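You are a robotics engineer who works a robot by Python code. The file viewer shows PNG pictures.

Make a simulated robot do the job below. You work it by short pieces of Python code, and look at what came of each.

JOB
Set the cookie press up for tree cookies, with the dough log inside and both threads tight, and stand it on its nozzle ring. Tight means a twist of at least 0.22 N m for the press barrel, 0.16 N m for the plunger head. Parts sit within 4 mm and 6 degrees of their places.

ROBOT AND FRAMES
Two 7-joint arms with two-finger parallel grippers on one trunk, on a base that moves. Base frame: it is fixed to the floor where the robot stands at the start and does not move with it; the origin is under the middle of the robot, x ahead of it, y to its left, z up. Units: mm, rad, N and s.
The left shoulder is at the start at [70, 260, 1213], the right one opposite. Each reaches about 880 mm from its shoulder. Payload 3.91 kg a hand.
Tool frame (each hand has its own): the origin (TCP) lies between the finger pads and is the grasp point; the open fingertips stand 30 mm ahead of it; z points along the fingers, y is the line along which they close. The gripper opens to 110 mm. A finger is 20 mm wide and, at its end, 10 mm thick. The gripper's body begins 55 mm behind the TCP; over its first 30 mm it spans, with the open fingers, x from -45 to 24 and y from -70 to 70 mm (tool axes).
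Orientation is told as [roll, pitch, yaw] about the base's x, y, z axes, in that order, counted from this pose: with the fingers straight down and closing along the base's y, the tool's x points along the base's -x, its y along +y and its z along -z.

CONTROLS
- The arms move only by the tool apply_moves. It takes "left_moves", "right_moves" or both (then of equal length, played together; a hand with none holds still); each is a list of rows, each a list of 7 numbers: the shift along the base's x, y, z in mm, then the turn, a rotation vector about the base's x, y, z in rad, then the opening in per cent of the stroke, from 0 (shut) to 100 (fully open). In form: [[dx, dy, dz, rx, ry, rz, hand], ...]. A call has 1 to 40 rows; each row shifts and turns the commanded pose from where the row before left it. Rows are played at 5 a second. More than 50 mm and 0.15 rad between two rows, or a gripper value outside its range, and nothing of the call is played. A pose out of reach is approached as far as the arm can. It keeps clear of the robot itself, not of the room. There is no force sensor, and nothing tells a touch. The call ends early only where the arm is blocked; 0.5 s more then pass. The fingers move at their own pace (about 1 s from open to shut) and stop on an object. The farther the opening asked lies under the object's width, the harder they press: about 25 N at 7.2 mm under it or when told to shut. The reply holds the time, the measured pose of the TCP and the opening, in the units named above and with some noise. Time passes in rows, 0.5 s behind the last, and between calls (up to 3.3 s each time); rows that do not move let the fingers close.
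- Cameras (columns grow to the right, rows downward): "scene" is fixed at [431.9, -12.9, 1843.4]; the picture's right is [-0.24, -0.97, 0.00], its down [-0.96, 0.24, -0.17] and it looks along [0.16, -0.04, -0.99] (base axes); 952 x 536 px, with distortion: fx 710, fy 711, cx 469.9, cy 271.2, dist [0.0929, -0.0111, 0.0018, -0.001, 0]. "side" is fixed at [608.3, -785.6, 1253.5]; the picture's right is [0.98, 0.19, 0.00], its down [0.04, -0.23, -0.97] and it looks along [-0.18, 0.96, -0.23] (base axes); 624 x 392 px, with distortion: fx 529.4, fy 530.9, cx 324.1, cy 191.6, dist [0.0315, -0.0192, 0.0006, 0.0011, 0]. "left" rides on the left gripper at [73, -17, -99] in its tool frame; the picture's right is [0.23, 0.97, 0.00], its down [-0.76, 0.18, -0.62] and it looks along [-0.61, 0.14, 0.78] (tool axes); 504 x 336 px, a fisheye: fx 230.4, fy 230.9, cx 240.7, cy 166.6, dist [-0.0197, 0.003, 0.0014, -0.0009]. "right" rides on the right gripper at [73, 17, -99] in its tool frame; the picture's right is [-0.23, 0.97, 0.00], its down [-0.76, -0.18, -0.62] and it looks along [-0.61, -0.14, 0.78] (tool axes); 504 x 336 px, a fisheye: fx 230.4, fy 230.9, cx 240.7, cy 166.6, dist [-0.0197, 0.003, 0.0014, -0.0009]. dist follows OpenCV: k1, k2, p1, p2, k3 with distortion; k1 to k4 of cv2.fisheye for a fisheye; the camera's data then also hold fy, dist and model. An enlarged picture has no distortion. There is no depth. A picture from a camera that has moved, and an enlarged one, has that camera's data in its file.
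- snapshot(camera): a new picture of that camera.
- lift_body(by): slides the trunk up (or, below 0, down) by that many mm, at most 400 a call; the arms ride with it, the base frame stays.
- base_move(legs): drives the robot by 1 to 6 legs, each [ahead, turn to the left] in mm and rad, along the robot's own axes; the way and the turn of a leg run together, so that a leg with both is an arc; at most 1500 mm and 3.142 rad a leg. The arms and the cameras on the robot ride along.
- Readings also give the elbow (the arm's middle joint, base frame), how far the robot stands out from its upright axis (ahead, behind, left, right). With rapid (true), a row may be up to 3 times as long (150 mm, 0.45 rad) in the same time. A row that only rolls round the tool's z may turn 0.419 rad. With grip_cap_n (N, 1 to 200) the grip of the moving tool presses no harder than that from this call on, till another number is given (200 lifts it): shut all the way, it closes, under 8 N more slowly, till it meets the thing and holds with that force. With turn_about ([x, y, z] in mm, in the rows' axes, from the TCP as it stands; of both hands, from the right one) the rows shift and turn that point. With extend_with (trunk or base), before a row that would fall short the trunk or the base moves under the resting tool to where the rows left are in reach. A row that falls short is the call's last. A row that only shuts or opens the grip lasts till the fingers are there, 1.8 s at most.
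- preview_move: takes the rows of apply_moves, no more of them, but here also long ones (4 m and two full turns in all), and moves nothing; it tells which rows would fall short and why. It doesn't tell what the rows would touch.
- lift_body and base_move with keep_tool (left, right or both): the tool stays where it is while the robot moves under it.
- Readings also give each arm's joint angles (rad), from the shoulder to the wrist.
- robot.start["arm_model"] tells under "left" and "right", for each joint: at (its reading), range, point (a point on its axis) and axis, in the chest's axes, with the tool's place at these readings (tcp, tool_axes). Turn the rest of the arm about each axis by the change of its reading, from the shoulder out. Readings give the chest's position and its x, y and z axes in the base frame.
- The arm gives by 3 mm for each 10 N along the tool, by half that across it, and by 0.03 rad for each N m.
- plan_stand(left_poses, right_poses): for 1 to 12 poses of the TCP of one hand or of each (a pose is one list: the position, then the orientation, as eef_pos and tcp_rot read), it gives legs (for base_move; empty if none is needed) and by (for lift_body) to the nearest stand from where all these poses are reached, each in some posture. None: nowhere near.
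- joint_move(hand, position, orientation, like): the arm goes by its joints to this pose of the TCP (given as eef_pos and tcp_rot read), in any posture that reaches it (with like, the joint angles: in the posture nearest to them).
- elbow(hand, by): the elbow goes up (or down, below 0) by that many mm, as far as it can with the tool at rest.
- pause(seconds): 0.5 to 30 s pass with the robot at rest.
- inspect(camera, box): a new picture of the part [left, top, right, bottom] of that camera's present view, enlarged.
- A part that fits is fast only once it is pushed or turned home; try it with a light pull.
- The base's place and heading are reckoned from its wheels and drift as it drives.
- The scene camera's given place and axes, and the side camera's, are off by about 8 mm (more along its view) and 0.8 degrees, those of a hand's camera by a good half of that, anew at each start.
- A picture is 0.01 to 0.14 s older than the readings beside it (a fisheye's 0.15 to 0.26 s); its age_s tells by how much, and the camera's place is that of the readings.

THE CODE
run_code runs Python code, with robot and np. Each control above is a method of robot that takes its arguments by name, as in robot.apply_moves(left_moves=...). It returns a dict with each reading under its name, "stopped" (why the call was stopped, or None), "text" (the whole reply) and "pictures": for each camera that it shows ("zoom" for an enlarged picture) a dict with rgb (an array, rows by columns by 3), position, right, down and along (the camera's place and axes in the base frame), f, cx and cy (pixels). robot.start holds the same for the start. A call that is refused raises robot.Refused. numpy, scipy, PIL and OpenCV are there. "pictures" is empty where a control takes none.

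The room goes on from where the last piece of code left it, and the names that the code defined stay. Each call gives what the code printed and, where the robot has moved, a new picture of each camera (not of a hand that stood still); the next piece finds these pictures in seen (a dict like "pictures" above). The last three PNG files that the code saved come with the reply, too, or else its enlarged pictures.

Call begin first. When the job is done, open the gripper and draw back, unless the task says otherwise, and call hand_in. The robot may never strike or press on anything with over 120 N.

Request:
begin()

```text
The code runs in /workdir/runs/start0.
clock: 0.0
left_eef_pos: [375.6, 95.0, 1185.6]
left_tcp_rot: [0.0, 0.001, -0.001]
left_opening: 109.9
left_joint angles: [2.463, 0.283, -1.826, 2.14, -1.073, 0.717, -2.78]
left_elbow: [309.5, 335.8, 1500.1]
right_eef_pos: [265.0, -175.6, 1218.1]
right_tcp_rot: [0.003, 0.0, -0.001]
right_opening: 110.0
right_joint angles: [2.527, 0.576, -1.463, 2.51, -1.114, 0.946, -2.491]
right_elbow: [259.2, -440.1, 1485.7]
trunk travel left (down, up): [-723.0, 217.0]
robot x, y, heading: [-0.5, 2.1, -0.002]
stands out: [427.0, 284.0, 408.0, 508.0]
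chest position: [1.3, -0.5, 1213.0]
chest axes: [[1.0, 0.0, -0.0001], [0.0, 1.0, 0.0001], [0.0001, -0.0001, 1.0]]
at 0 s; pictures: scene, right, left, side
```

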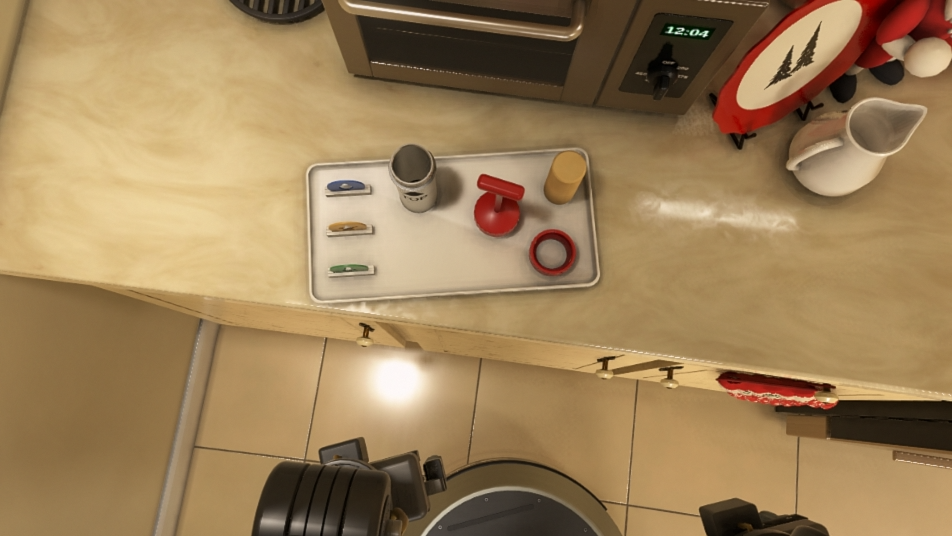

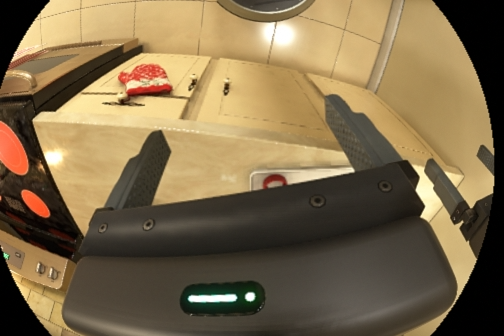

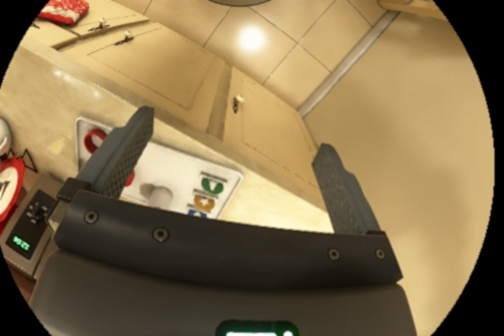

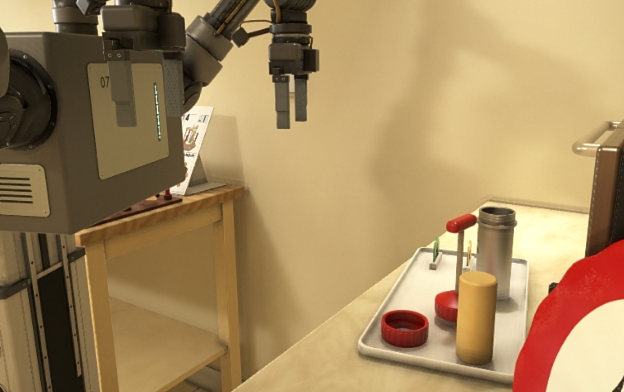

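```python
from PIL import Image
print(robot.start.keys())
def save(p,name,s=1):
    im=Image.fromarray(p['rgb'] if isinstance(p,dict) else p)
    if s!=1: im=im.resize((int(im.width*s),int(im.height*s)),Image.LANCZOS)
    im.save(name)
r=robot.inspect(camera='scene',box=[300,130,610,310]); z1=r['pictures']['zoom']; save(z1,'a.png')
print({k:v for k,v in z1.items() if k!='rgb'}, z1['rgb'].shape)
r=robot.inspect(camera='side',box=[350,190,550,380]); z2=r['pictures']['zoom']; save(z2,'b.png')
print({k:v for k,v in z2.items() if k!='rgb'}, z2['rgb'].shape)
r=robot.inspect(camera='scene',box=[310,170,400,290]); z3=r['pictures']['zoom']; save(z3,'c.png')
print(robot.start['arm_model'])
```

```text
dict_keys(['stopped', 'text', 'clock', 'left_eef_pos', 'left_tcp_rot', 'left_opening', 'left_joint angles', 'left_elbow', 'right_eef_pos', 'right_tcp_rot', 'right_opening', 'right_joint angles', 'right_elbow', 'trunk travel left (down, up)', 'robot x, y, heading', 'stands out', 'chest position', 'chest axes', 'pictures', 'arm_model'])
{'position': array([ 431.9,  -12.9, 1843.4]), 'right': array([-0.2435, -0.9699,  0.    ]), 'down': array([-0.9559,  0.24  , -0.1696]), 'along': array([ 0.1645, -0.0413, -0.9855]), 'f': 2124.9, 'cx': 519.6, 'cy': 420.7, 'age_s': 0.067} (537, 952, 3)
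{'position': array([ 608.3, -785.6, 1253.5]), 'right': array([0.9827, 0.1851, 0.    ]), 'down': array([ 0.0428, -0.2272, -0.9729]), 'along': array([-0.1801,  0.9561, -0.2312]), 'f': 1090.0, 'cx': 54.3, 'cy': 3.2, 'age_s': 0.088} (388, 624, 3)
{'left': {'at': [2.46266, 0.28362, -1.82614, 2.14065, -1.07355, 0.71681, -2.78048], 'range': [[-1.15192, 2.96706], [-0.40143, 2.56563], [-2.56563, 2.56563], [0.03491, 2.51327], [-1.46608, 1.46608], [-2.00713, 2.00713], [-3.00197, 3.00197]], 'point': [[69.8, 187.9, 0.1], [69.8, 260.2, 0.1], [138.3, 292.0, 84.9], [309.3, 337.3, 284.4], [327.4, 112.5, 221.5], [375.0, 94.5, 163.0], [375.0, 94.5, 108.0]], 'axis': [[0.0, -1.0, 0.0001], [-0.7783, 0.0, 0.6279], [-0.6028, -0.2798, -0.7472], [0.7087, 0.2425, -0.6626], [-0.7053, 0.2655, -0.6573], [0.3526, 0.9358, -0.0004], [-0.0003, 0.0006, 1.0]], 'slides': [False, False, False, False, False, False, False], 'tcp': [375.1, 94.4, -27.0], 'tool_axes': [[-1.0, -0.0008, -0.0003], [-0.0008, 1.0, -0.0006], [0.0003, -0.0006, -1.0]]}, 'right': {'at': [2.52793, 0.57526, -1.46241, 2.50996, -1.11422, 0.94527, -2.49076], 'range': [[-1.15192, 2.96706], [-0.40143, 2.56563], [-2.56563, 2.56563], [0.03491, 2.51327], [-1.46608, 1.46608], [-2.00713, 2.00713], [-3.00197, 3.00197]], 'point': [[69.8, -187.7, 0.1], [69.8, -260.1, 0.1], [124.7, -321.8, 78.0], [259.6, -440.1, 275.3], [214.1, -213.0, 241.1], [264.2, -174.8, 195.9], [264.2, -174.7, 140.9]], 'axis': [[0.0, -1.0, 0.0001], [0.8176, 0.0, -0.5758], [0.4831, -0.544, 0.686], [-0.8467, -0.0907, 0.5243], [0.4652, 0.352, 0.8122], [-0.6051, 0.7961, 0.0016], [0.0011, 0.0028, -1.0]], 'slides': [False, False, False, False, False, False, False], 'tcp': [264.4, -174.3, 5.9], 'tool_axes': [[-1.0, 0.0009, -0.0011], [0.0009, 1.0, 0.0028], [0.0011, 0.0028, -1.0]]}}
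at 0 s; pictures: a.png, b.png, c.png
```

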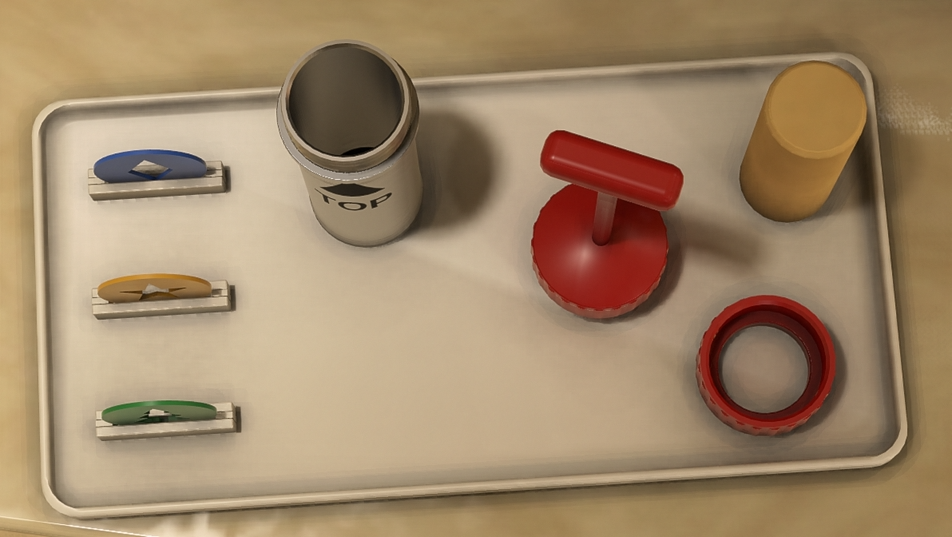

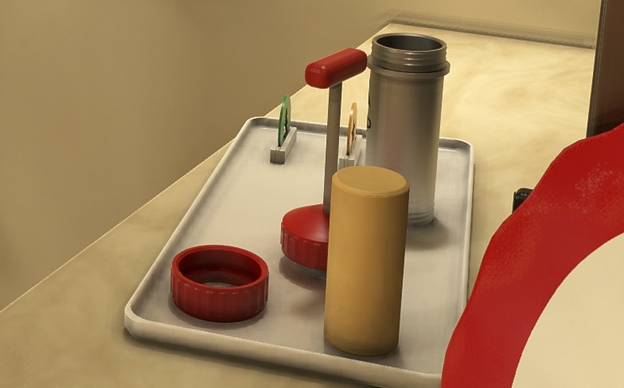

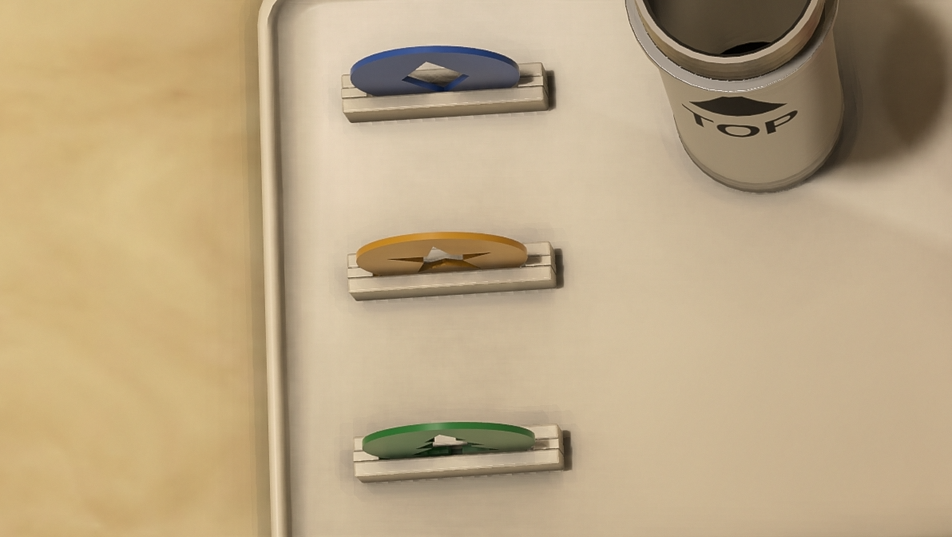

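```python
r=robot.inspect(camera='left',box=[170,160,240,225]); z1=r['pictures']['zoom']; save(z1,'a.png')
r=robot.inspect(camera='side',box=[420,195,530,325]); z2=r['pictures']['zoom']; save(z2,'b.png')
r=robot.inspect(camera='side',box=[370,280,480,360]); z3=r['pictures']['zoom']; save(z3,'c.png')
for k,p in robot.start['pictures'].items(): print(k,{a:b for a,b in p.items() if a!='rgb'})
```

```text
scene {'position': array([ 431.9,  -12.9, 1843.4]), 'right': array([-0.2435, -0.9699,  0.    ]), 'down': array([-0.9559,  0.24  , -0.1696]), 'along': array([ 0.1645, -0.0413, -0.9855]), 'f': 710.0, 'cx': 469.9, 'cy': 271.2, 'fy': 711.0, 'dist': array([ 0.0929, -0.0111,  0.0018, -0.001 ,  0.    ]), 'model': 'radial', 'age_s': 0.067}
right {'position': array([ 191.9, -158.3, 1317.1]), 'right': array([0.2275, 0.9737, 0.003 ]), 'down': array([ 0.7608, -0.1797,  0.6235]), 'along': array([ 0.6077, -0.1396, -0.7818]), 'f': 230.4, 'cx': 240.7, 'cy': 166.6, 'fy': 230.9, 'dist': array([-0.0197,  0.003 ,  0.0014, -0.0009]), 'model': 'fisheye', 'age_s': 0.223}
left {'position': array([ 302.5,   78.9, 1284.1]), 'right': array([-2.282e-01,  9.736e-01,  3.000e-04]), 'down': array([0.7615, 0.1783, 0.6231]), 'along': array([ 0.6067,  0.1424, -0.7821]), 'f': 230.4, 'cx': 240.7, 'cy': 166.6, 'fy': 230.9, 'dist': array([-0.0197,  0.003 ,  0.0014, -0.0009]), 'model': 'fisheye', 'age_s': 0.198}
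side {'position': array([ 608.3, -785.6, 1253.5]), 'right': array([0.9827, 0.1851, 0.    ]), 'down': array([ 0.0428, -0.2272, -0.9729]), 'along': array([-0.1801,  0.9561, -0.2312]), 'f': 529.4, 'cx': 324.1, 'cy': 191.6, 'fy': 530.9, 'dist': array([ 0.0315, -0.0192,  0.0006,  0.0011,  0.    ]), 'model': 'radial', 'age_s': 0.088}
at 0 s; pictures: a.png, b.png, c.png
```

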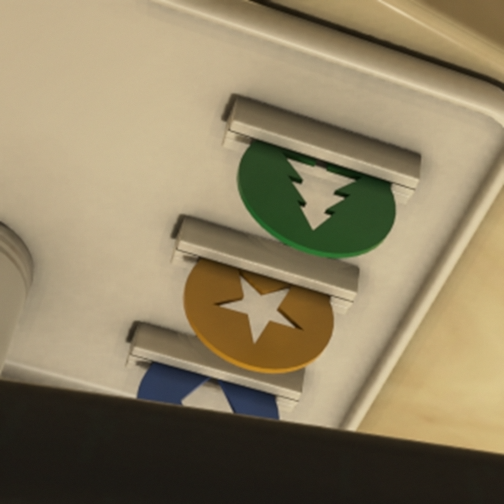

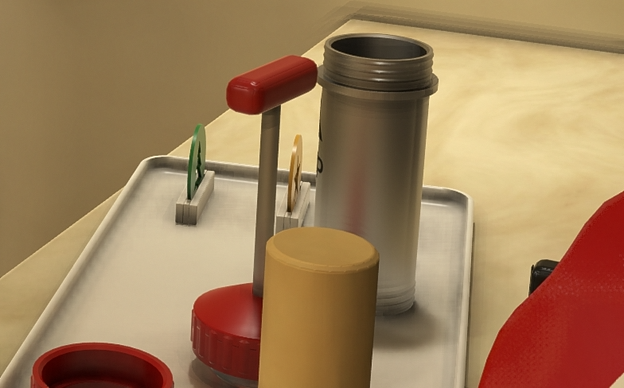

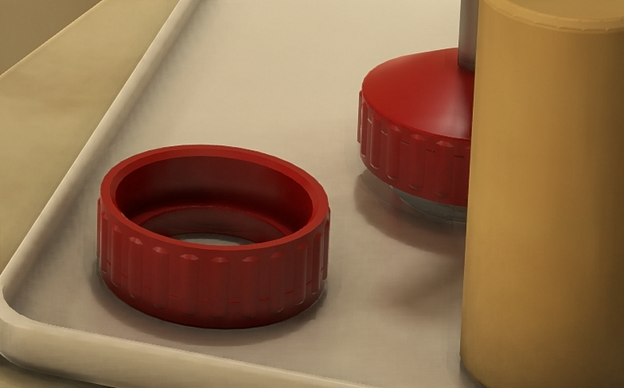

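```python
import cv2
from scipy.spatial.transform import Rotation as Rot
from scipy.optimize import least_squares
np.set_printoptions(precision=3,suppress=True)
def Kof(p): return np.array([[p['f'],0,p['cx']],[0,p.get('fy',p['f']),p['cy']],[0,0,1.]])
def Rof(p): return np.array([p['right'],p['down'],p['along']]).T
def ray(p,uv):
    uv=np.array(uv,float).reshape(-1,1,2); K=Kof(p); m=p.get('model')
    if m=='fisheye': n=cv2.fisheye.undistortPoints(uv,K,np.array(p['dist']))
    elif m=='radial': n=cv2.undistortPoints(uv,K,np.array(p['dist']))
    else: n=cv2.undistortPoints(uv,K,None)
    n=n.reshape(-1,2); d=np.c_[n,np.ones(len(n))]@Rof(p).T
    d/=np.linalg.norm(d,axis=1)[:,None]
    return d[0] if len(d)==1 else d
def proj(p,X):
    X=np.array(X,float).reshape(-1,3); c=(X-p['position'])@Rof(p); K=Kof(p); m=p.get('model')
    if m=='fisheye': u=cv2.fisheye.projectPoints(c.reshape(-1,1,3),np.zeros(3),np.zeros(3),K,np.array(p['dist']))[0]
    else: u=cv2.projectPoints(c,np.zeros(3),np.zeros(3),K,np.array(p['dist']) if m=='radial' else None)[0]
    u=u.reshape(-1,2); return u[0] if len(u)==1 else u
def onz(p,uv,z):
    d=ray(p,uv); 
    return p['position']+d*((z-p['position'][2])/d[...,2])[...,None]
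def tri(*a):
    A=np.zeros((3,3));b=np.zeros(3);L=[]
    for p,uv in a:
        d=ray(p,uv);M=np.eye(3)-np.outer(d,d);A+=M;b+=M@p['position'];L.append((M,p['position']))
    X=np.linalg.solve(A,b); return X,[round(np.linalg.norm(M@(X-o)),1) for M,o in L]
S=robot.inspect(camera='scene',box=[300,130,610,310])['pictures']['zoom']
D=robot.inspect(camera='side',box=[350,190,550,380])['pictures']['zoom']
print('barrel top',tri((S,(346,99)),(D,(409,43))))
print('dough top',tri((S,(816,107)),(D,(370,181))))
print('ring top',tri((S,(766,359)),(D,(220,266))))
print('handle',tri((S,(612,168)),(D,(336,66))))
print('green top',tri((S,(159,403)),(D,(287,96))))
print('dough bottom',tri((S,(785,180)),(D,(362,338))))
```

```text
barrel top (array([ 711.162,  -11.839, 1046.945]), [np.float64(5.8), np.float64(5.8)])
dough top (array([ 671.135, -195.903, 1015.766]), [np.float64(5.0), np.float64(5.0)])
ring top (array([ 588.931, -160.702,  939.223]), [np.float64(5.7), np.float64(5.7)])
handle (array([ 655.838, -104.564, 1054.694]), [np.float64(5.1), np.float64(5.1)])
green top (array([630.404,  95.488, 968.219]), [np.float64(8.2), np.float64(8.2)])
dough bottom (array([ 671.138, -194.673,  918.049]), [np.float64(6.9), np.float64(6.9)])
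at 0 s; pictures: 008_zoom.png, 009_zoom.png
```

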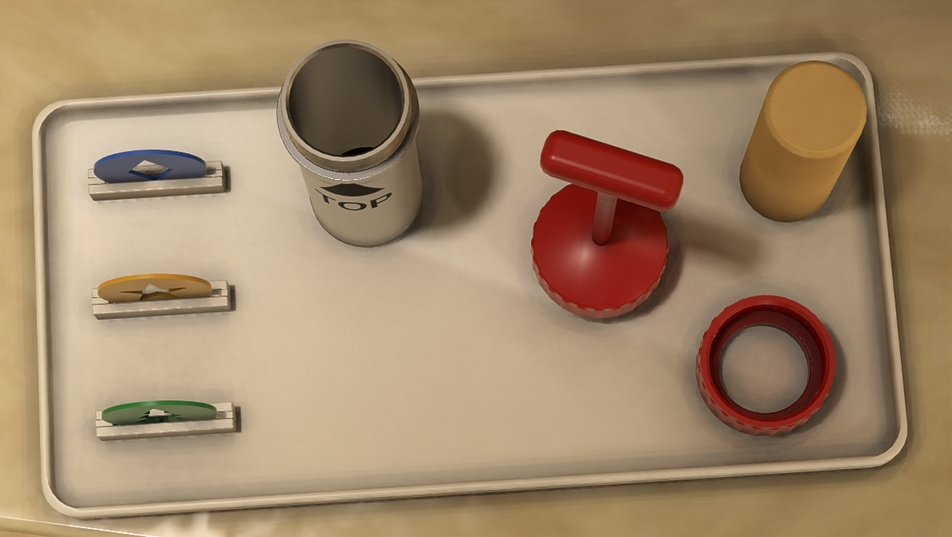

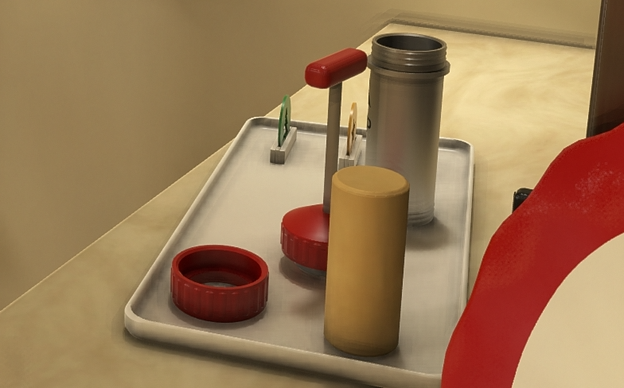

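```python
P=robot.start['pictures']; sc=P['scene']; sd=P['side']
for uv in [(0,272),(200,293),(400,316),(600,342),(800,372),(950,395)]: print('edge',onz(sc,uv,910))
for uv in [(308,165),(588,147),(601,286),(311,304)]: print('tray',onz(sc,uv,922))
for uv in [(350,77),(690,114)]: print('oven base',onz(sc,uv,920))
for uv in [(366,340),(604,373),(669,382)]: print('knob',onz(sc,uv,800))
print('oven handle',tri((sc,(347,5)),(sd,(578,148))),tri((sc,(575,35)),(sd,(578,148))))
for z in (1100,1130,1160): print(onz(sc,(347,5),z),onz(sc,(575,35),z),proj(sd,onz(sc,(347,5),z)),proj(sd,onz(sc,(575,35),z)))
print(robot.plan_stand(left_poses=[[711,-12,1040,0,0,3.14],[711,-12,1200,0,0,3.14],[620,-60,1250,0,0,3.14]],right_poses=[[671,-195,1000,0,0,3.14],[655,-104,1200,0,0,3.14]]))
```

```text
edge [734.409 533.832 910.   ]
edge [645.891 297.534 910.   ]
edge [552.138  51.851 910.   ]
edge [ 455.472 -194.099  910.   ]
edge [ 358.822 -429.461  910.   ]
edge [ 290.553 -595.619  910.   ]
tray [778.846 124.004 922.   ]
tray [ 711.902 -247.834  922.   ]
tray [ 524.95  -213.148  922.   ]
tray [594.162 159.221 922.   ]
oven base [888.186  42.091 920.   ]
oven base [ 723.038 -393.781  920.   ]
knob [544.251 115.456 800.   ]
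knob [ 414.005 -208.657  800.   ]
knob [ 379.709 -295.359  800.   ]
oven handle (array([ 836.294,   15.927, 1146.571]), [np.float64(15.5), np.float64(15.5)]) (array([ 759.054, -204.91 , 1168.451]), [np.float64(4.9), np.float64(4.9)])
[ 882.389   15.632 1100.   ] [ 786.375 -222.788 1100.   ] [620.905 176.764] [599.437 220.442]
[ 864.209   14.48  1130.   ] [ 772.071 -214.318 1130.   ] [609.731 155.389] [585.107 189.094]
[ 846.03    13.329 1160.   ] [ 757.766 -205.848 1160.   ] [598.446 133.758] [571.037 158.216]
{'stopped': None, 'text': 'legs: [[0.0, -0.464], [167.7, 0.0], [0.0, 0.464]]\nby: 0.0', 'legs': [[0.0, -0.464], [167.7, 0.0], [0.0, 0.464]], 'by': 0.0, 'pictures': {}}
at 0 s; pictures: scene, side
```

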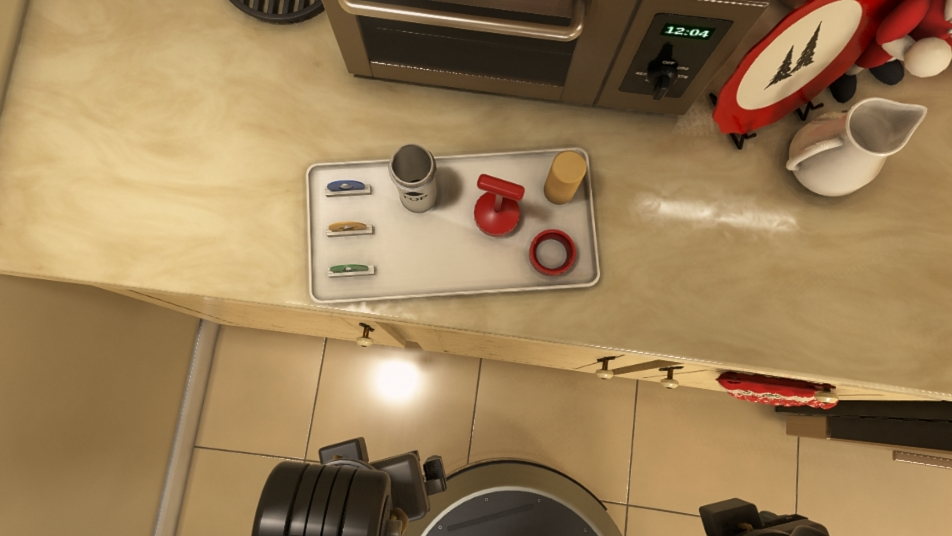

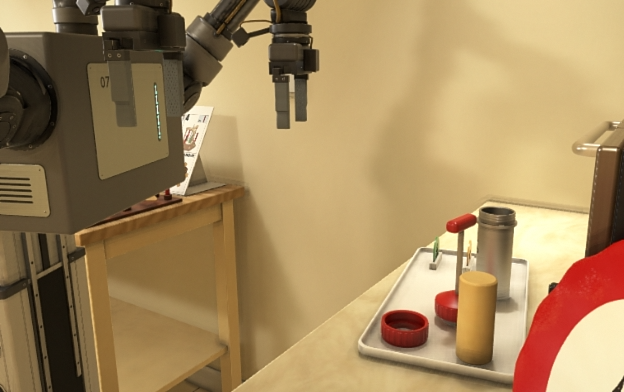

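```python
R0=np.diag([-1.,1,-1])
def rpy2R(r): return Rot.from_euler('xyz',r).as_matrix()@R0
def R2rpy(R): return Rot.from_matrix(R@R0).as_euler('xyz')
last={}
def upd(r):
    if 'left_eef_pos' in r: last.update({k:v for k,v in r.items() if k!='pictures'})
    if r.get('stopped'): print('STOPPED',r['stopped'])
    return r
def pose(h,r=None):
    r=r or last
    return np.array(r[h+'_eef_pos'],float),rpy2R(r[h+'_tcp_rot'])
def show(h=None):
    for k in ([h] if h else ['left','right']):
        print(k,np.array(last[k+'_eef_pos']),np.array(last[k+'_tcp_rot']),last[k+'_opening'],'q',np.array(last[k+'_joint angles']),'el',np.array(last[k+'_elbow']))
r=upd(robot.base_move(legs=[[130,0]])); print(r['text'])
r=robot.snapshot(camera='left'); print(r.keys())
```

```text
clock: 1.7
left_eef_pos: [506.6, 94.2, 1185.1]
left_tcp_rot: [0.0, 0.003, -0.001]
left_opening: 109.9
left_joint angles: [2.463, 0.283, -1.826, 2.14, -1.073, 0.717, -2.78]
left_elbow: [438.9, 333.8, 1495.0]
right_eef_pos: [395.2, -173.7, 1217.4]
right_tcp_rot: [0.003, 0.0, -0.001]
right_opening: 110.0
right_joint angles: [2.527, 0.576, -1.463, 2.51, -1.114, 0.946, -2.491]
right_elbow: [391.1, -439.5, 1485.4]
trunk travel left (down, up): [-723.0, 217.0]
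robot x, y, heading: [127.7, 2.7, 0.001]
stands out: [429.0, 284.0, 408.0, 508.0]
chest position: [131.2, -0.1, 1211.9]
chest axes: [[1.0, -0.0008, -0.0016], [0.0008, 1.0, 0.0001], [0.0016, -0.0001, 1.0]]
dict_keys(['stopped', 'text', 'taken', 'pictures'])
at 2 s; pictures: scene, right, left, side
```

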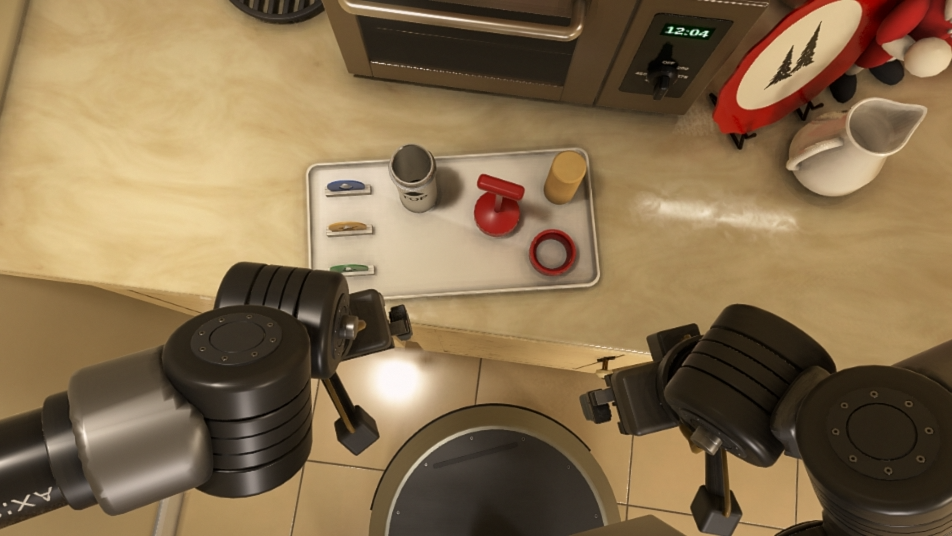

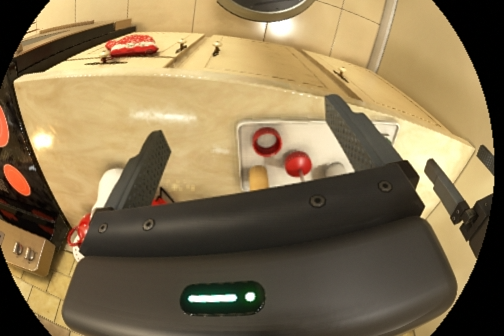

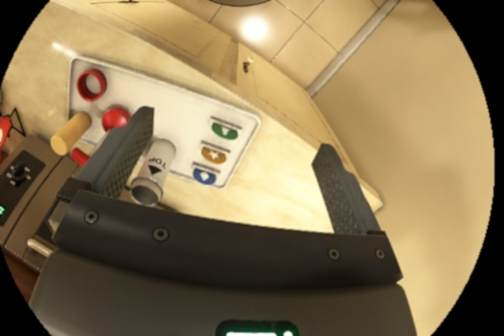

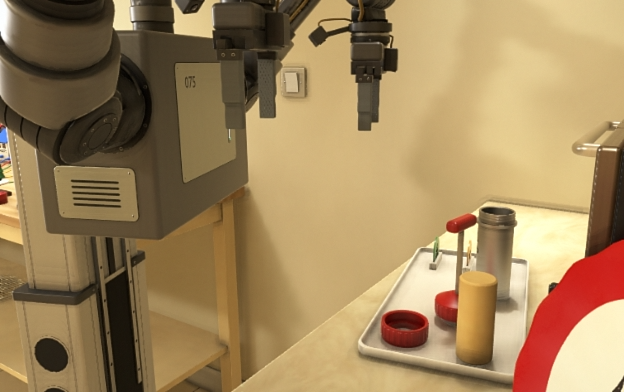

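```python
save(robot.inspect(camera='side',box=[190,0,420,145])['pictures']['zoom'],'a.png')
L=[]
for i in range(8):
    r=upd(robot.pause(seconds=0.5)); L.append(list(r['left_eef_pos'])+list(r['left_tcp_rot'])+list(r['right_eef_pos'])+list(r['right_tcp_rot']))
L=np.array(L); np.set_printoptions(precision=4,linewidth=200); print(L); print(L.std(0))
print(robot.preview_move(right_moves=[[150,50,-50,0,0,0,100]])['text'])
```

```text
[[ 505.5     93.7   1186.1      0.       0.001   -0.001  393.6   -175.    1217.8      0.003    0.      -0.001]
 [ 505.      93.7   1186.3      0.       0.001   -0.001  393.1   -174.9   1217.9      0.003    0.      -0.001]
 [ 504.4     95.    1185.3      0.       0.001   -0.001  392.8   -174.4   1218.5      0.003    0.      -0.001]
 [ 504.4     95.    1185.3      0.       0.001   -0.001  392.8   -174.4   1218.5      0.003    0.      -0.001]
 [ 504.4     94.9   1185.3      0.       0.001   -0.001  392.8   -174.4   1218.5      0.003    0.      -0.001]
 [ 504.4     94.9   1185.3      0.       0.001   -0.001  392.8   -174.4   1218.5      0.003    0.      -0.001]
 [ 504.4     95.    1185.3      0.       0.001   -0.001  392.8   -174.4   1218.5      0.003    0.      -0.001]
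 [ 504.4     95.    1185.3      0.       0.001   -0.001  392.8   -174.4   1218.5      0.003    0.      -0.001]]
[0.3887 0.55   0.3929 0.     0.     0.     0.269  0.2395 0.2826 0.     0.     0.    ]
every row is in reach
at 6 s; pictures: scene, side, a.png
```

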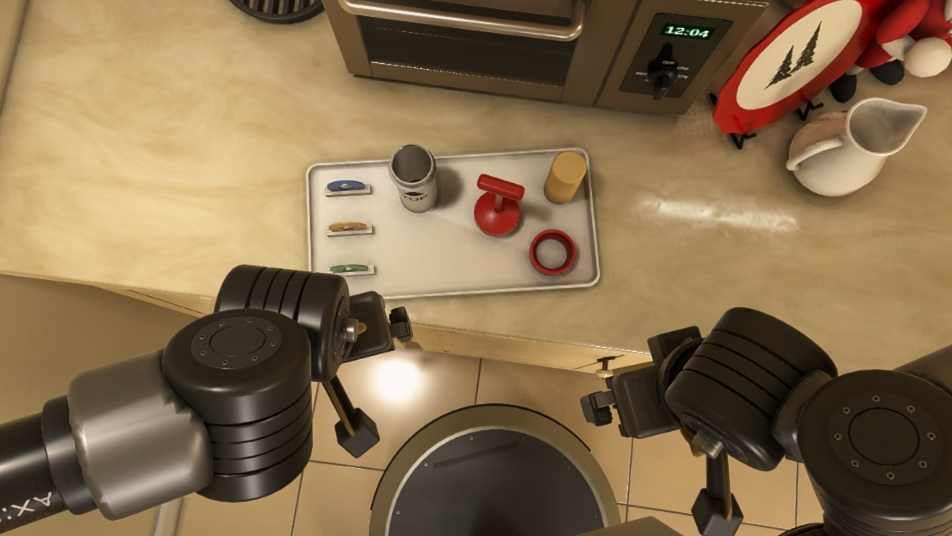

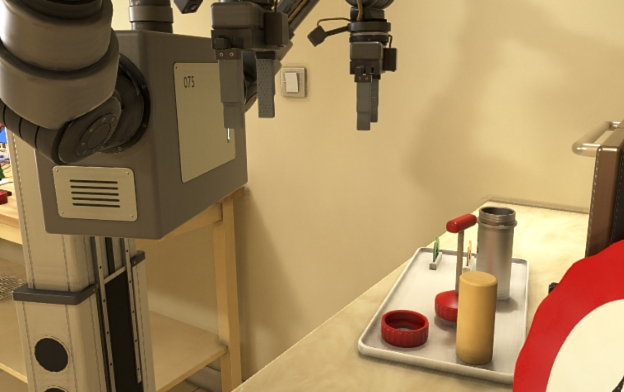

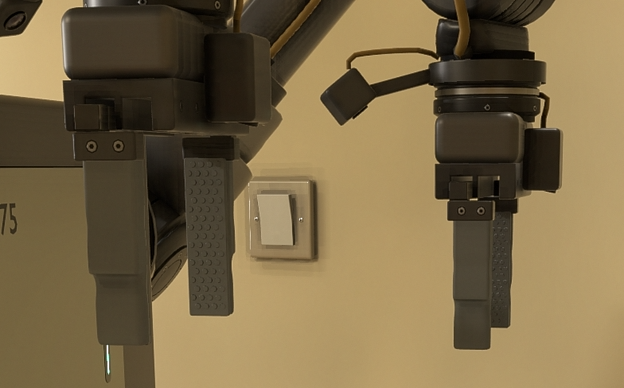

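```python
np.set_printoptions(precision=3)
cmd={h:list(pose(h)) for h in ('left','right')}; grip={'left':100.,'right':100.}
def mkrows(h,p=None,R=None,g=None,rv=None,step=30,ang=0.12,n=None):
    p0,Rc=cmd[h]
    dp=np.zeros(3) if p is None else np.array(p,float)-p0
    if rv is None: rv=np.zeros(3) if R is None else Rot.from_matrix(R@Rc.T).as_rotvec()
    rv=np.array(rv,float)
    g=grip[h] if g is None else g
    n=n or max(1,int(np.ceil(max(np.linalg.norm(dp)/step,np.linalg.norm(rv)/ang))))
    return [list(dp/n)+list(rv/n)+[float(g)] for i in range(n)]
def play(h,rows,**kw):
    for i in range(0,len(rows),40):
        rr=rows[i:i+40]
        r=upd(robot.apply_moves(**{h+'_moves':rr},**kw))
        for w in rr:
            cmd[h][0]=cmd[h][0]+np.array(w[:3]); cmd[h][1]=Rot.from_rotvec(w[3:6]).as_matrix()@cmd[h][1]
        grip[h]=rr[-1][6]
        if r.get('stopped'):
            print(r['text']); cmd[h]=list(pose(h)); raise RuntimeError('stopped')
    return r
def err(h):
    p,R=pose(h); return p-cmd[h][0], Rot.from_matrix(R@cmd[h][1].T).as_rotvec()
def go(h,p=None,R=None,g=None,rv=None,step=30,ang=0.12,n=None,quiet=False,**kw):
    r=play(h,mkrows(h,p,R,g,rv,step,ang,n),**kw)
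    if not quiet:
        e=err(h); print(h,'at',pose(h)[0],'err',e[0],e[1],'open',last[h+'_opening'],'q',np.array(last[h+'_joint angles']))
    return r
def rel(h,d,**kw): return go(h,cmd[h][0]+np.array(d,float),**kw)
def prev(h,*targets):
    sv=[cmd[h][0].copy(),cmd[h][1].copy()]; rows=[]
    for t in targets:
        rr=mkrows(h,**t,step=150,ang=0.4); rows+=rr
        for w in rr:
            cmd[h][0]=cmd[h][0]+np.array(w[:3]); cmd[h][1]=Rot.from_rotvec(w[3:6]).as_matrix()@cmd[h][1]
    cmd[h]=sv
    print(robot.preview_move(**{h+'_moves':rows})['text'])
def Rapp(yaw,tilt):
    # fingers point along heading yaw, 'tilt' below horizontal, camera on top / far side
    z=np.array([np.cos(yaw)*np.cos(tilt),np.sin(yaw)*np.cos(tilt),-np.sin(tilt)])
    x=np.array([np.cos(yaw)*np.sin(tilt),np.sin(yaw)*np.sin(tilt),np.cos(tilt)])
    return np.array([x,np.cross(z,x),z]).T
prev('left',dict(p=[540,110,1170],rv=[0,0,np.pi-0.184]),dict(p=[560,110,1050],R=Rapp(-0.184,0.9)),dict(p=[540,112,960],R=Rapp(-0.184,0.1)),dict(p=[603,100,947]))
r=go('left',[540,110,1170],rv=[0,0,np.pi-0.184])
print(r['text'])
```

```text
left hand would fall short: row 10, 11, 12, 13 (row 10: joint 4 at its end (1 is at the shoulder); short by 7.0 mm and 0.035 rad; another posture of the arm reaches the last pose; with extend_with the robot looks for a place from which the rows are in reach)
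left at [ 538.6  108.2 1171.5] err [-1.4 -1.8  1.5] [ 0.002 -0.001  0.004] open 109.9 q [ 2.363  0.307 -1.813  2.066 -1.201  0.663  0.038]
clock: 11.2
left_eef_pos: [538.6, 108.2, 1171.5]
left_tcp_rot: [-0.002, 0.002, 2.961]
left_opening: 109.9
left_joint angles: [2.363, 0.307, -1.813, 2.066, -1.201, 0.663, 0.038]
left_elbow: [462.2, 346.8, 1468.6]
right_eef_pos: [394.4, -174.9, 1217.8]
right_tcp_rot: [0.003, 0.0, -0.001]
right_opening: 110.0
right_joint angles: [2.529, 0.576, -1.463, 2.508, -1.115, 0.948, -2.494]
right_elbow: [387.7, -439.8, 1486.7]
left joints allow a turn about the tool's z of: [2.967, -2.967]
trunk travel left (down, up): [-723.0, 217.0]
robot x, y, heading: [127.5, 2.7, 0.001]
stands out: [511.0, 284.0, 413.0, 508.0]
chest position: [131.3, -0.9, 1212.3]
chest axes: [[1.0, -0.0009, -0.0006], [0.0009, 1.0, -0.0002], [0.0006, 0.0002, 1.0]]
at 11 s; pictures: scene, left, side
```

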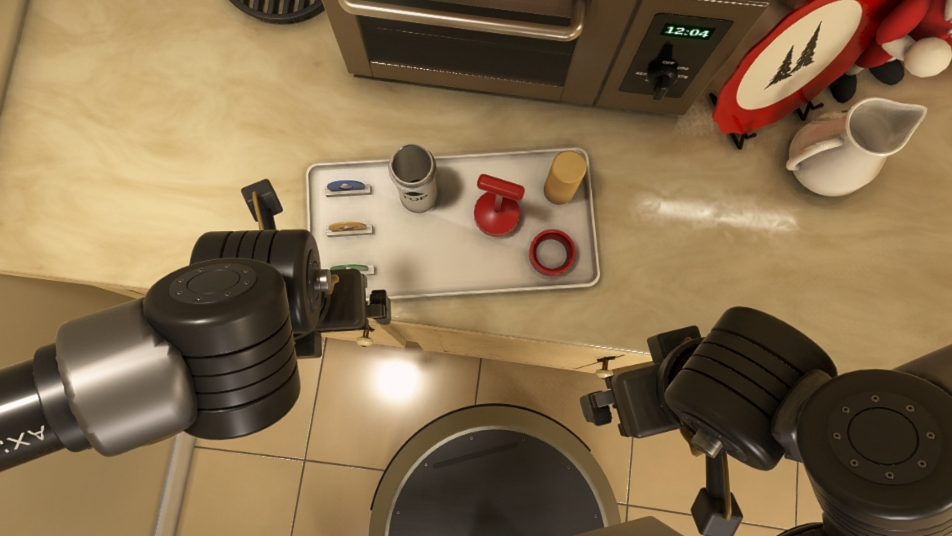

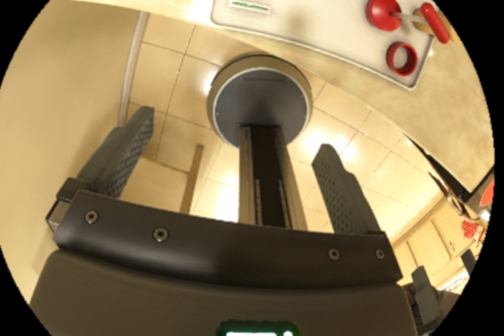

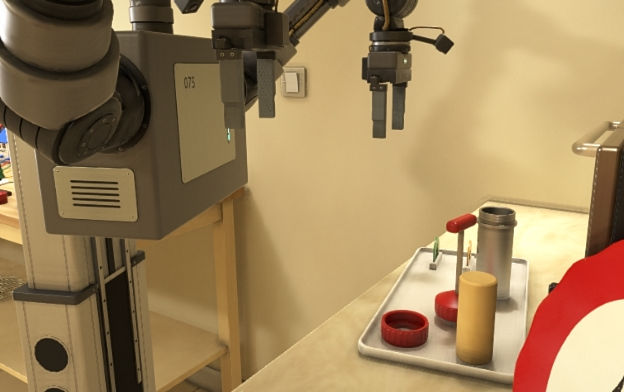

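```python
AM=robot.start['arm_model']
def fk(h,q,chest=None):
    m=AM[h]; R=np.eye(3); t=np.zeros(3); pts=[]
    for i in range(7):
        a=np.array(m['axis'][i]); p=np.array(m['point'][i]); Ri=Rot.from_rotvec(a/np.linalg.norm(a)*(q[i]-m['at'][i])).as_matrix()
        pts.append(R@p+t); t=R@(p-Ri@p)+t; R=R@Ri
    c=np.array(last['chest position']) if chest is None else np.array(chest)
    return R@np.array(m['tcp'])+t+c, R@np.array(m['tool_axes']).T, np.array(pts)+c
def ik(h,p,R,q0,chest=None,w=0.02):
    rg=np.array(AM[h]['range']); lo,hi=rg[:,0]+0.03,rg[:,1]-0.03; mid=(lo+hi)/2
    def f(q):
        a,b,_=fk(h,q,chest); return np.r_[(a-p)/10,Rot.from_matrix(b@R.T).as_rotvec()*30,w*((q-mid)/(hi-lo)*2)**3]
    s=least_squares(f,np.clip(q0,lo+1e-3,hi-1e-3),bounds=(lo,hi)); return s.x,np.linalg.norm(s.fun[:6])
def iks(h,p,R,chest=None,n=10):
    rg=np.array(AM[h]['range']); out=[]; rs=np.random.RandomState(0)
    for i in range(n):
        q,e=ik(h,np.array(p,float),R,last[h+'_joint angles'] if i==0 else rs.uniform(rg[:,0],rg[:,1]),chest,w=0.2)
        if e<0.1 and not any(np.abs(q-o).max()<0.2 for o in out): out.append(q); print(i,q,'el',fk(h,q,chest)[2][3],'wr',fk(h,q,chest)[2][5])
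    return out
print(fk('left',last['left_joint angles'])[0])
for t in (0.1,0.35):
  for ch in ([131,0,1212],[131,0,1112],[131,0,1300]):
    print(t,ch); iks('left',[603,100,947],Rapp(-0.184,t),ch,6)
print('hold'); iks('left',[590,-5,937],Rapp(-0.5,0.42),None,6)
```

```text
[ 539.944  107.381 1171.894]
0.1 [131, 0, 1212]
3 [-0.037  0.149 -0.813  2.272  0.773 -0.583  2.813] el [208.003 293.989 834.021] wr [417.142 134.566 965.995]
0.1 [131, 0, 1112]
0 [ 1.487  0.403 -1.967  2.483 -0.521 -1.977 -0.767] el [ 557.852  382.242 1070.196] wr [417.589 134.311 965.797]
3 [-0.09  -0.34  -0.488  2.483  0.538 -0.915  2.371] el [196.331 120.31  759.187] wr [417.52  134.332 965.575]
0.1 [131, 0, 1300]
3 [-0.239  0.029 -0.514  2.035  0.346 -0.298  2.972] el [137.169 255.723 925.843] wr [417.14  134.575 966.001]
0.35 [131, 0, 1212]
0 [ 1.091  0.483 -1.625  2.356 -0.864 -1.776 -0.759] el [ 510.022  408.395 1049.139] wr [ 427.588  132.626 1012.245]
3 [-0.013 -0.078 -0.712  2.357  0.996 -0.939  2.373] el [219.392 210.545 836.167] wr [ 427.549  132.636 1012.145]
0.35 [131, 0, 1112]
0.35 [131, 0, 1300]
0 [ 1.24   0.287 -2.105  2.127 -0.977 -1.82  -0.184] el [ 546.045  341.619 1164.766] wr [ 427.569  132.596 1012.253]
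3 [-0.128  0.078 -0.662  2.138  0.615 -0.7    2.874] el [176.66  270.566 921.356] wr [ 427.537  132.631 1012.184]
hold
0 [ 1.4    0.185 -1.94   2.245 -0.935 -1.526 -0.431] el [ 570.983  300.382 1137.331] wr [ 437.767   78.101 1014.585]
3 [ 0.125  0.013 -0.919  2.246  0.795 -1.103  2.682] el [266.889 239.444 839.017] wr [ 437.742   78.134 1014.51 ]
at 11 s; pictures: none, as the robot has not moved
```

```python
def look(cam,X,size,name=None):
    base=robot.snapshot(camera=cam)['pictures'][cam]
    u=proj(base,X); H,W=base['rgb'].shape[:2]
    if np.isscalar(size): size=(size,size) if cam in('left','right') else (size,size*H/W)
    b=[u[0]-size[0]/2,u[1]-size[1]/2,u[0]+size[0]/2,u[1]+size[1]/2]
    dx=max(0,-b[0])-max(0,b[2]-W); dy=max(0,-b[1])-max(0,b[3]-H)
    b=[int(round(b[0]+dx)),int(round(b[1]+dy)),int(round(b[2]+dx)),int(round(b[3]+dy))]
    z=dict(robot.inspect(camera=cam,box=b)['pictures']['zoom']); z['cam']=cam
    z['base']={k:v for k,v in base.items() if k!='rgb'}
    if name: save(z,name)
    return z
r=go('left',[590,90,1050],Rapp(-0.184,0.8))
upd(robot.pause(seconds=0.6))
V={}
V['L1']=look('left',[660,85,940],120,'a.png')
print({k:v for k,v in V['L1'].items() if k!='rgb'},V['L1']['rgb'].shape)
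```

```text
left at [ 589.5   89.4 1051.1] err [-0.5 -0.6  1.1] [-0.001  0.005  0.001] open 109.9 q [ 2.192  0.012 -2.094  2.473 -1.241 -0.59   0.684]
{'position': array([ 577.8,  109.2, 1172.5]), 'right': array([-0.017, -0.987,  0.158]), 'down': array([-0.997,  0.004, -0.079]), 'along': array([ 0.078, -0.159, -0.984]), 'f': 839.9, 'cx': 312.1, 'cy': 502.4, 'age_s': 0.177, 'cam': 'left', 'base': {'position': array([ 577.8,  109.2, 1172.5]), 'right': array([-0.017, -0.987,  0.158]), 'down': array([-0.997,  0.004, -0.079]), 'along': array([ 0.078, -0.159, -0.984]), 'f': 230.4, 'cx': 240.7, 'cy': 166.6, 'fy': 230.9, 'dist': array([-0.02 ,  0.003,  0.001, -0.001]), 'model': 'fisheye', 'age_s': 0.177}} (504, 504, 3)
at 14 s; pictures: scene, left, side, a.png
```

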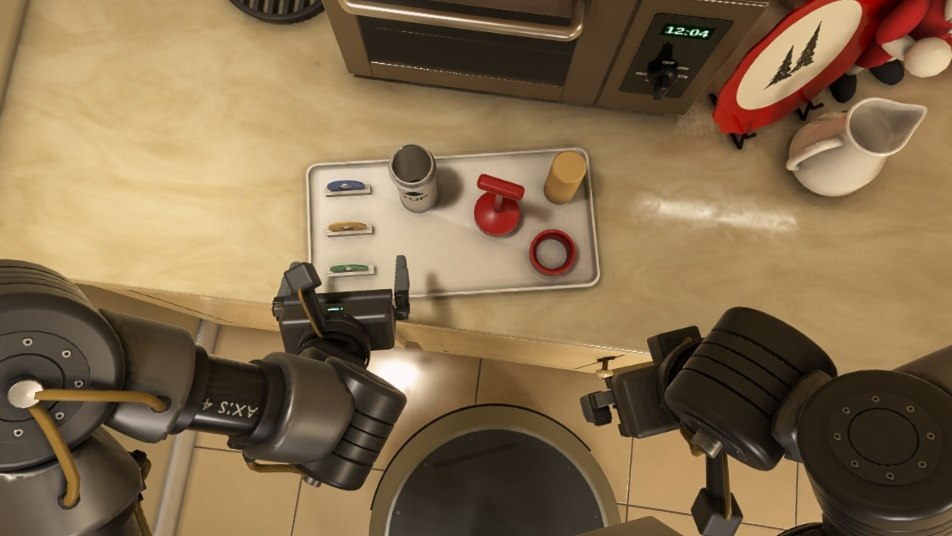

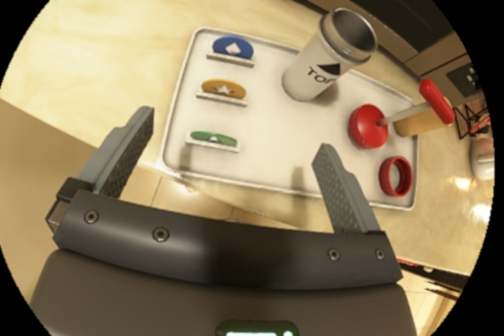

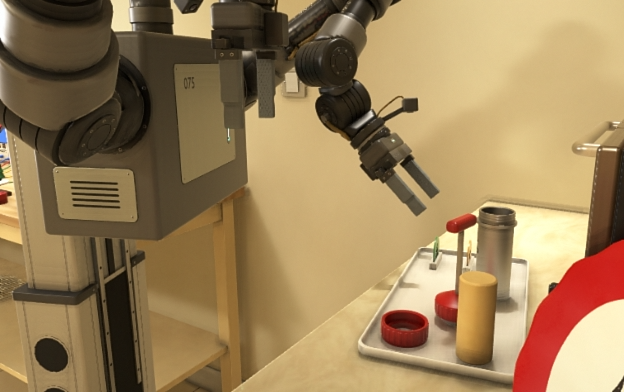

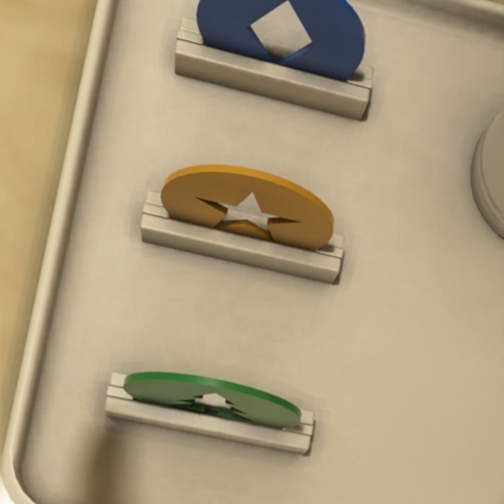

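```python
import pickle
O={'green':np.array([630,95,945.]),'orange':np.array([683,86,945.]),'blue':np.array([736,76,945.]),'ring':np.array([589,-161,927.]),'dough':np.array([671,-195,966.]),'barrel':np.array([711,-12,1040.]),'cap':np.array([656,-105,940.])}
SZ={'green':80,'orange':80,'blue':80,'ring':100,'dough':150,'barrel':110,'cap':100}
VIEWS=[]
def grab(cam,tag,objs=None):
    base=robot.snapshot(camera=cam)['pictures'][cam]; H,W=base['rgb'].shape[:2]
    v={'tag':tag,'cam':cam,'base':base,'z':{}}
    if cam in('left','right'): v['pose']=pose(cam); v['open']=last[cam+'_opening']
    for k in (objs or O):
        X=O[k]; d=X-base['position']
        if d@base['along']<0.3*np.linalg.norm(d): continue
        u=proj(base,X)
        if not(15<u[0]<W-15 and 10<u[1]<(H if cam in('scene','side') else 230)-10): continue
        s=max(SZ[k]*base['f']/np.linalg.norm(d),40)*(1.3 if cam in('scene','side') else 1)
        v['z'][k]=look(cam,X,(s,s))
    VIEWS.append(v); print(tag,list(v['z'])); return v
grab('left','L1')
go('left',[560,40,1060],Rapp(-0.6,0.6)); upd(robot.pause(seconds=0.6)); grab('left','L2')
go('left',[600,-20,1130],Rapp(-0.9,1.0)); upd(robot.pause(seconds=0.6)); grab('left','L3')
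go('left',[600,20,1130],rv=None,R=Rapp(-1.57,1.57)); upd(robot.pause(seconds=0.6)); grab('left','L4')
go('left',[580,0,1110],R=Rapp(-3.1,1.57)); upd(robot.pause(seconds=0.6)); grab('left','L5')
def montage(ims,name,cols=4,sz=(378,252)):
    rows=(len(ims)+cols-1)//cols; M=np.zeros((rows*sz[1],cols*sz[0],3),np.uint8)
    for i,m in enumerate(ims):
        s=min(sz[0]/m.shape[1],sz[1]/m.shape[0]); m=cv2.resize(m,None,fx=s,fy=s,interpolation=cv2.INTER_AREA)[:sz[1],:sz[0]]
        M[i//cols*sz[1]:i//cols*sz[1]+m.shape[0],i%cols*sz[0]:i%cols*sz[0]+m.shape[1]]=m
    save(M,name)
montage([v['base']['rgb'] for v in VIEWS],'a.png',3,(504,336))
```

```text
L1 ['green', 'orange', 'blue', 'ring', 'dough', 'barrel', 'cap']
left at [ 575.6   61.7 1056. ] err [15.6 21.7 -4. ] [0.032 0.093 0.211] open 109.9 q [ 2.463 -0.243 -2.496  2.51  -0.548 -0.881  0.438]
L2 ['green', 'orange', 'blue', 'ring', 'dough', 'cap']
left at [ 615.     3.6 1124.6] err [15.  23.6 -5.4] [0.118 0.017 0.2  ] open 109.9 q [ 2.44   0.063 -2.164  2.056 -0.642  0.08  -0.297]
L3 ['green', 'orange', 'blue', 'ring', 'dough', 'barrel', 'cap']
left at [ 615.4   42.9 1126.5] err [15.4 22.9 -3.5] [ 0.101 -0.159  0.138] open 109.9 q [ 2.475 -0.084 -2.253  1.82  -0.805  0.595 -1.182]
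L4 ['green', 'orange', 'blue']
left at [ 595.2   23.7 1107. ] err [15.2 23.7 -3. ] [-0.158 -0.105  0.133] open 109.9 q [ 2.421  0.054 -2.225  1.95  -0.604  0.436 -2.609]
L5 ['green', 'orange', 'blue', 'ring', 'dough', 'barrel', 'cap']
at 24 s; pictures: scene, left, side, a.png
```

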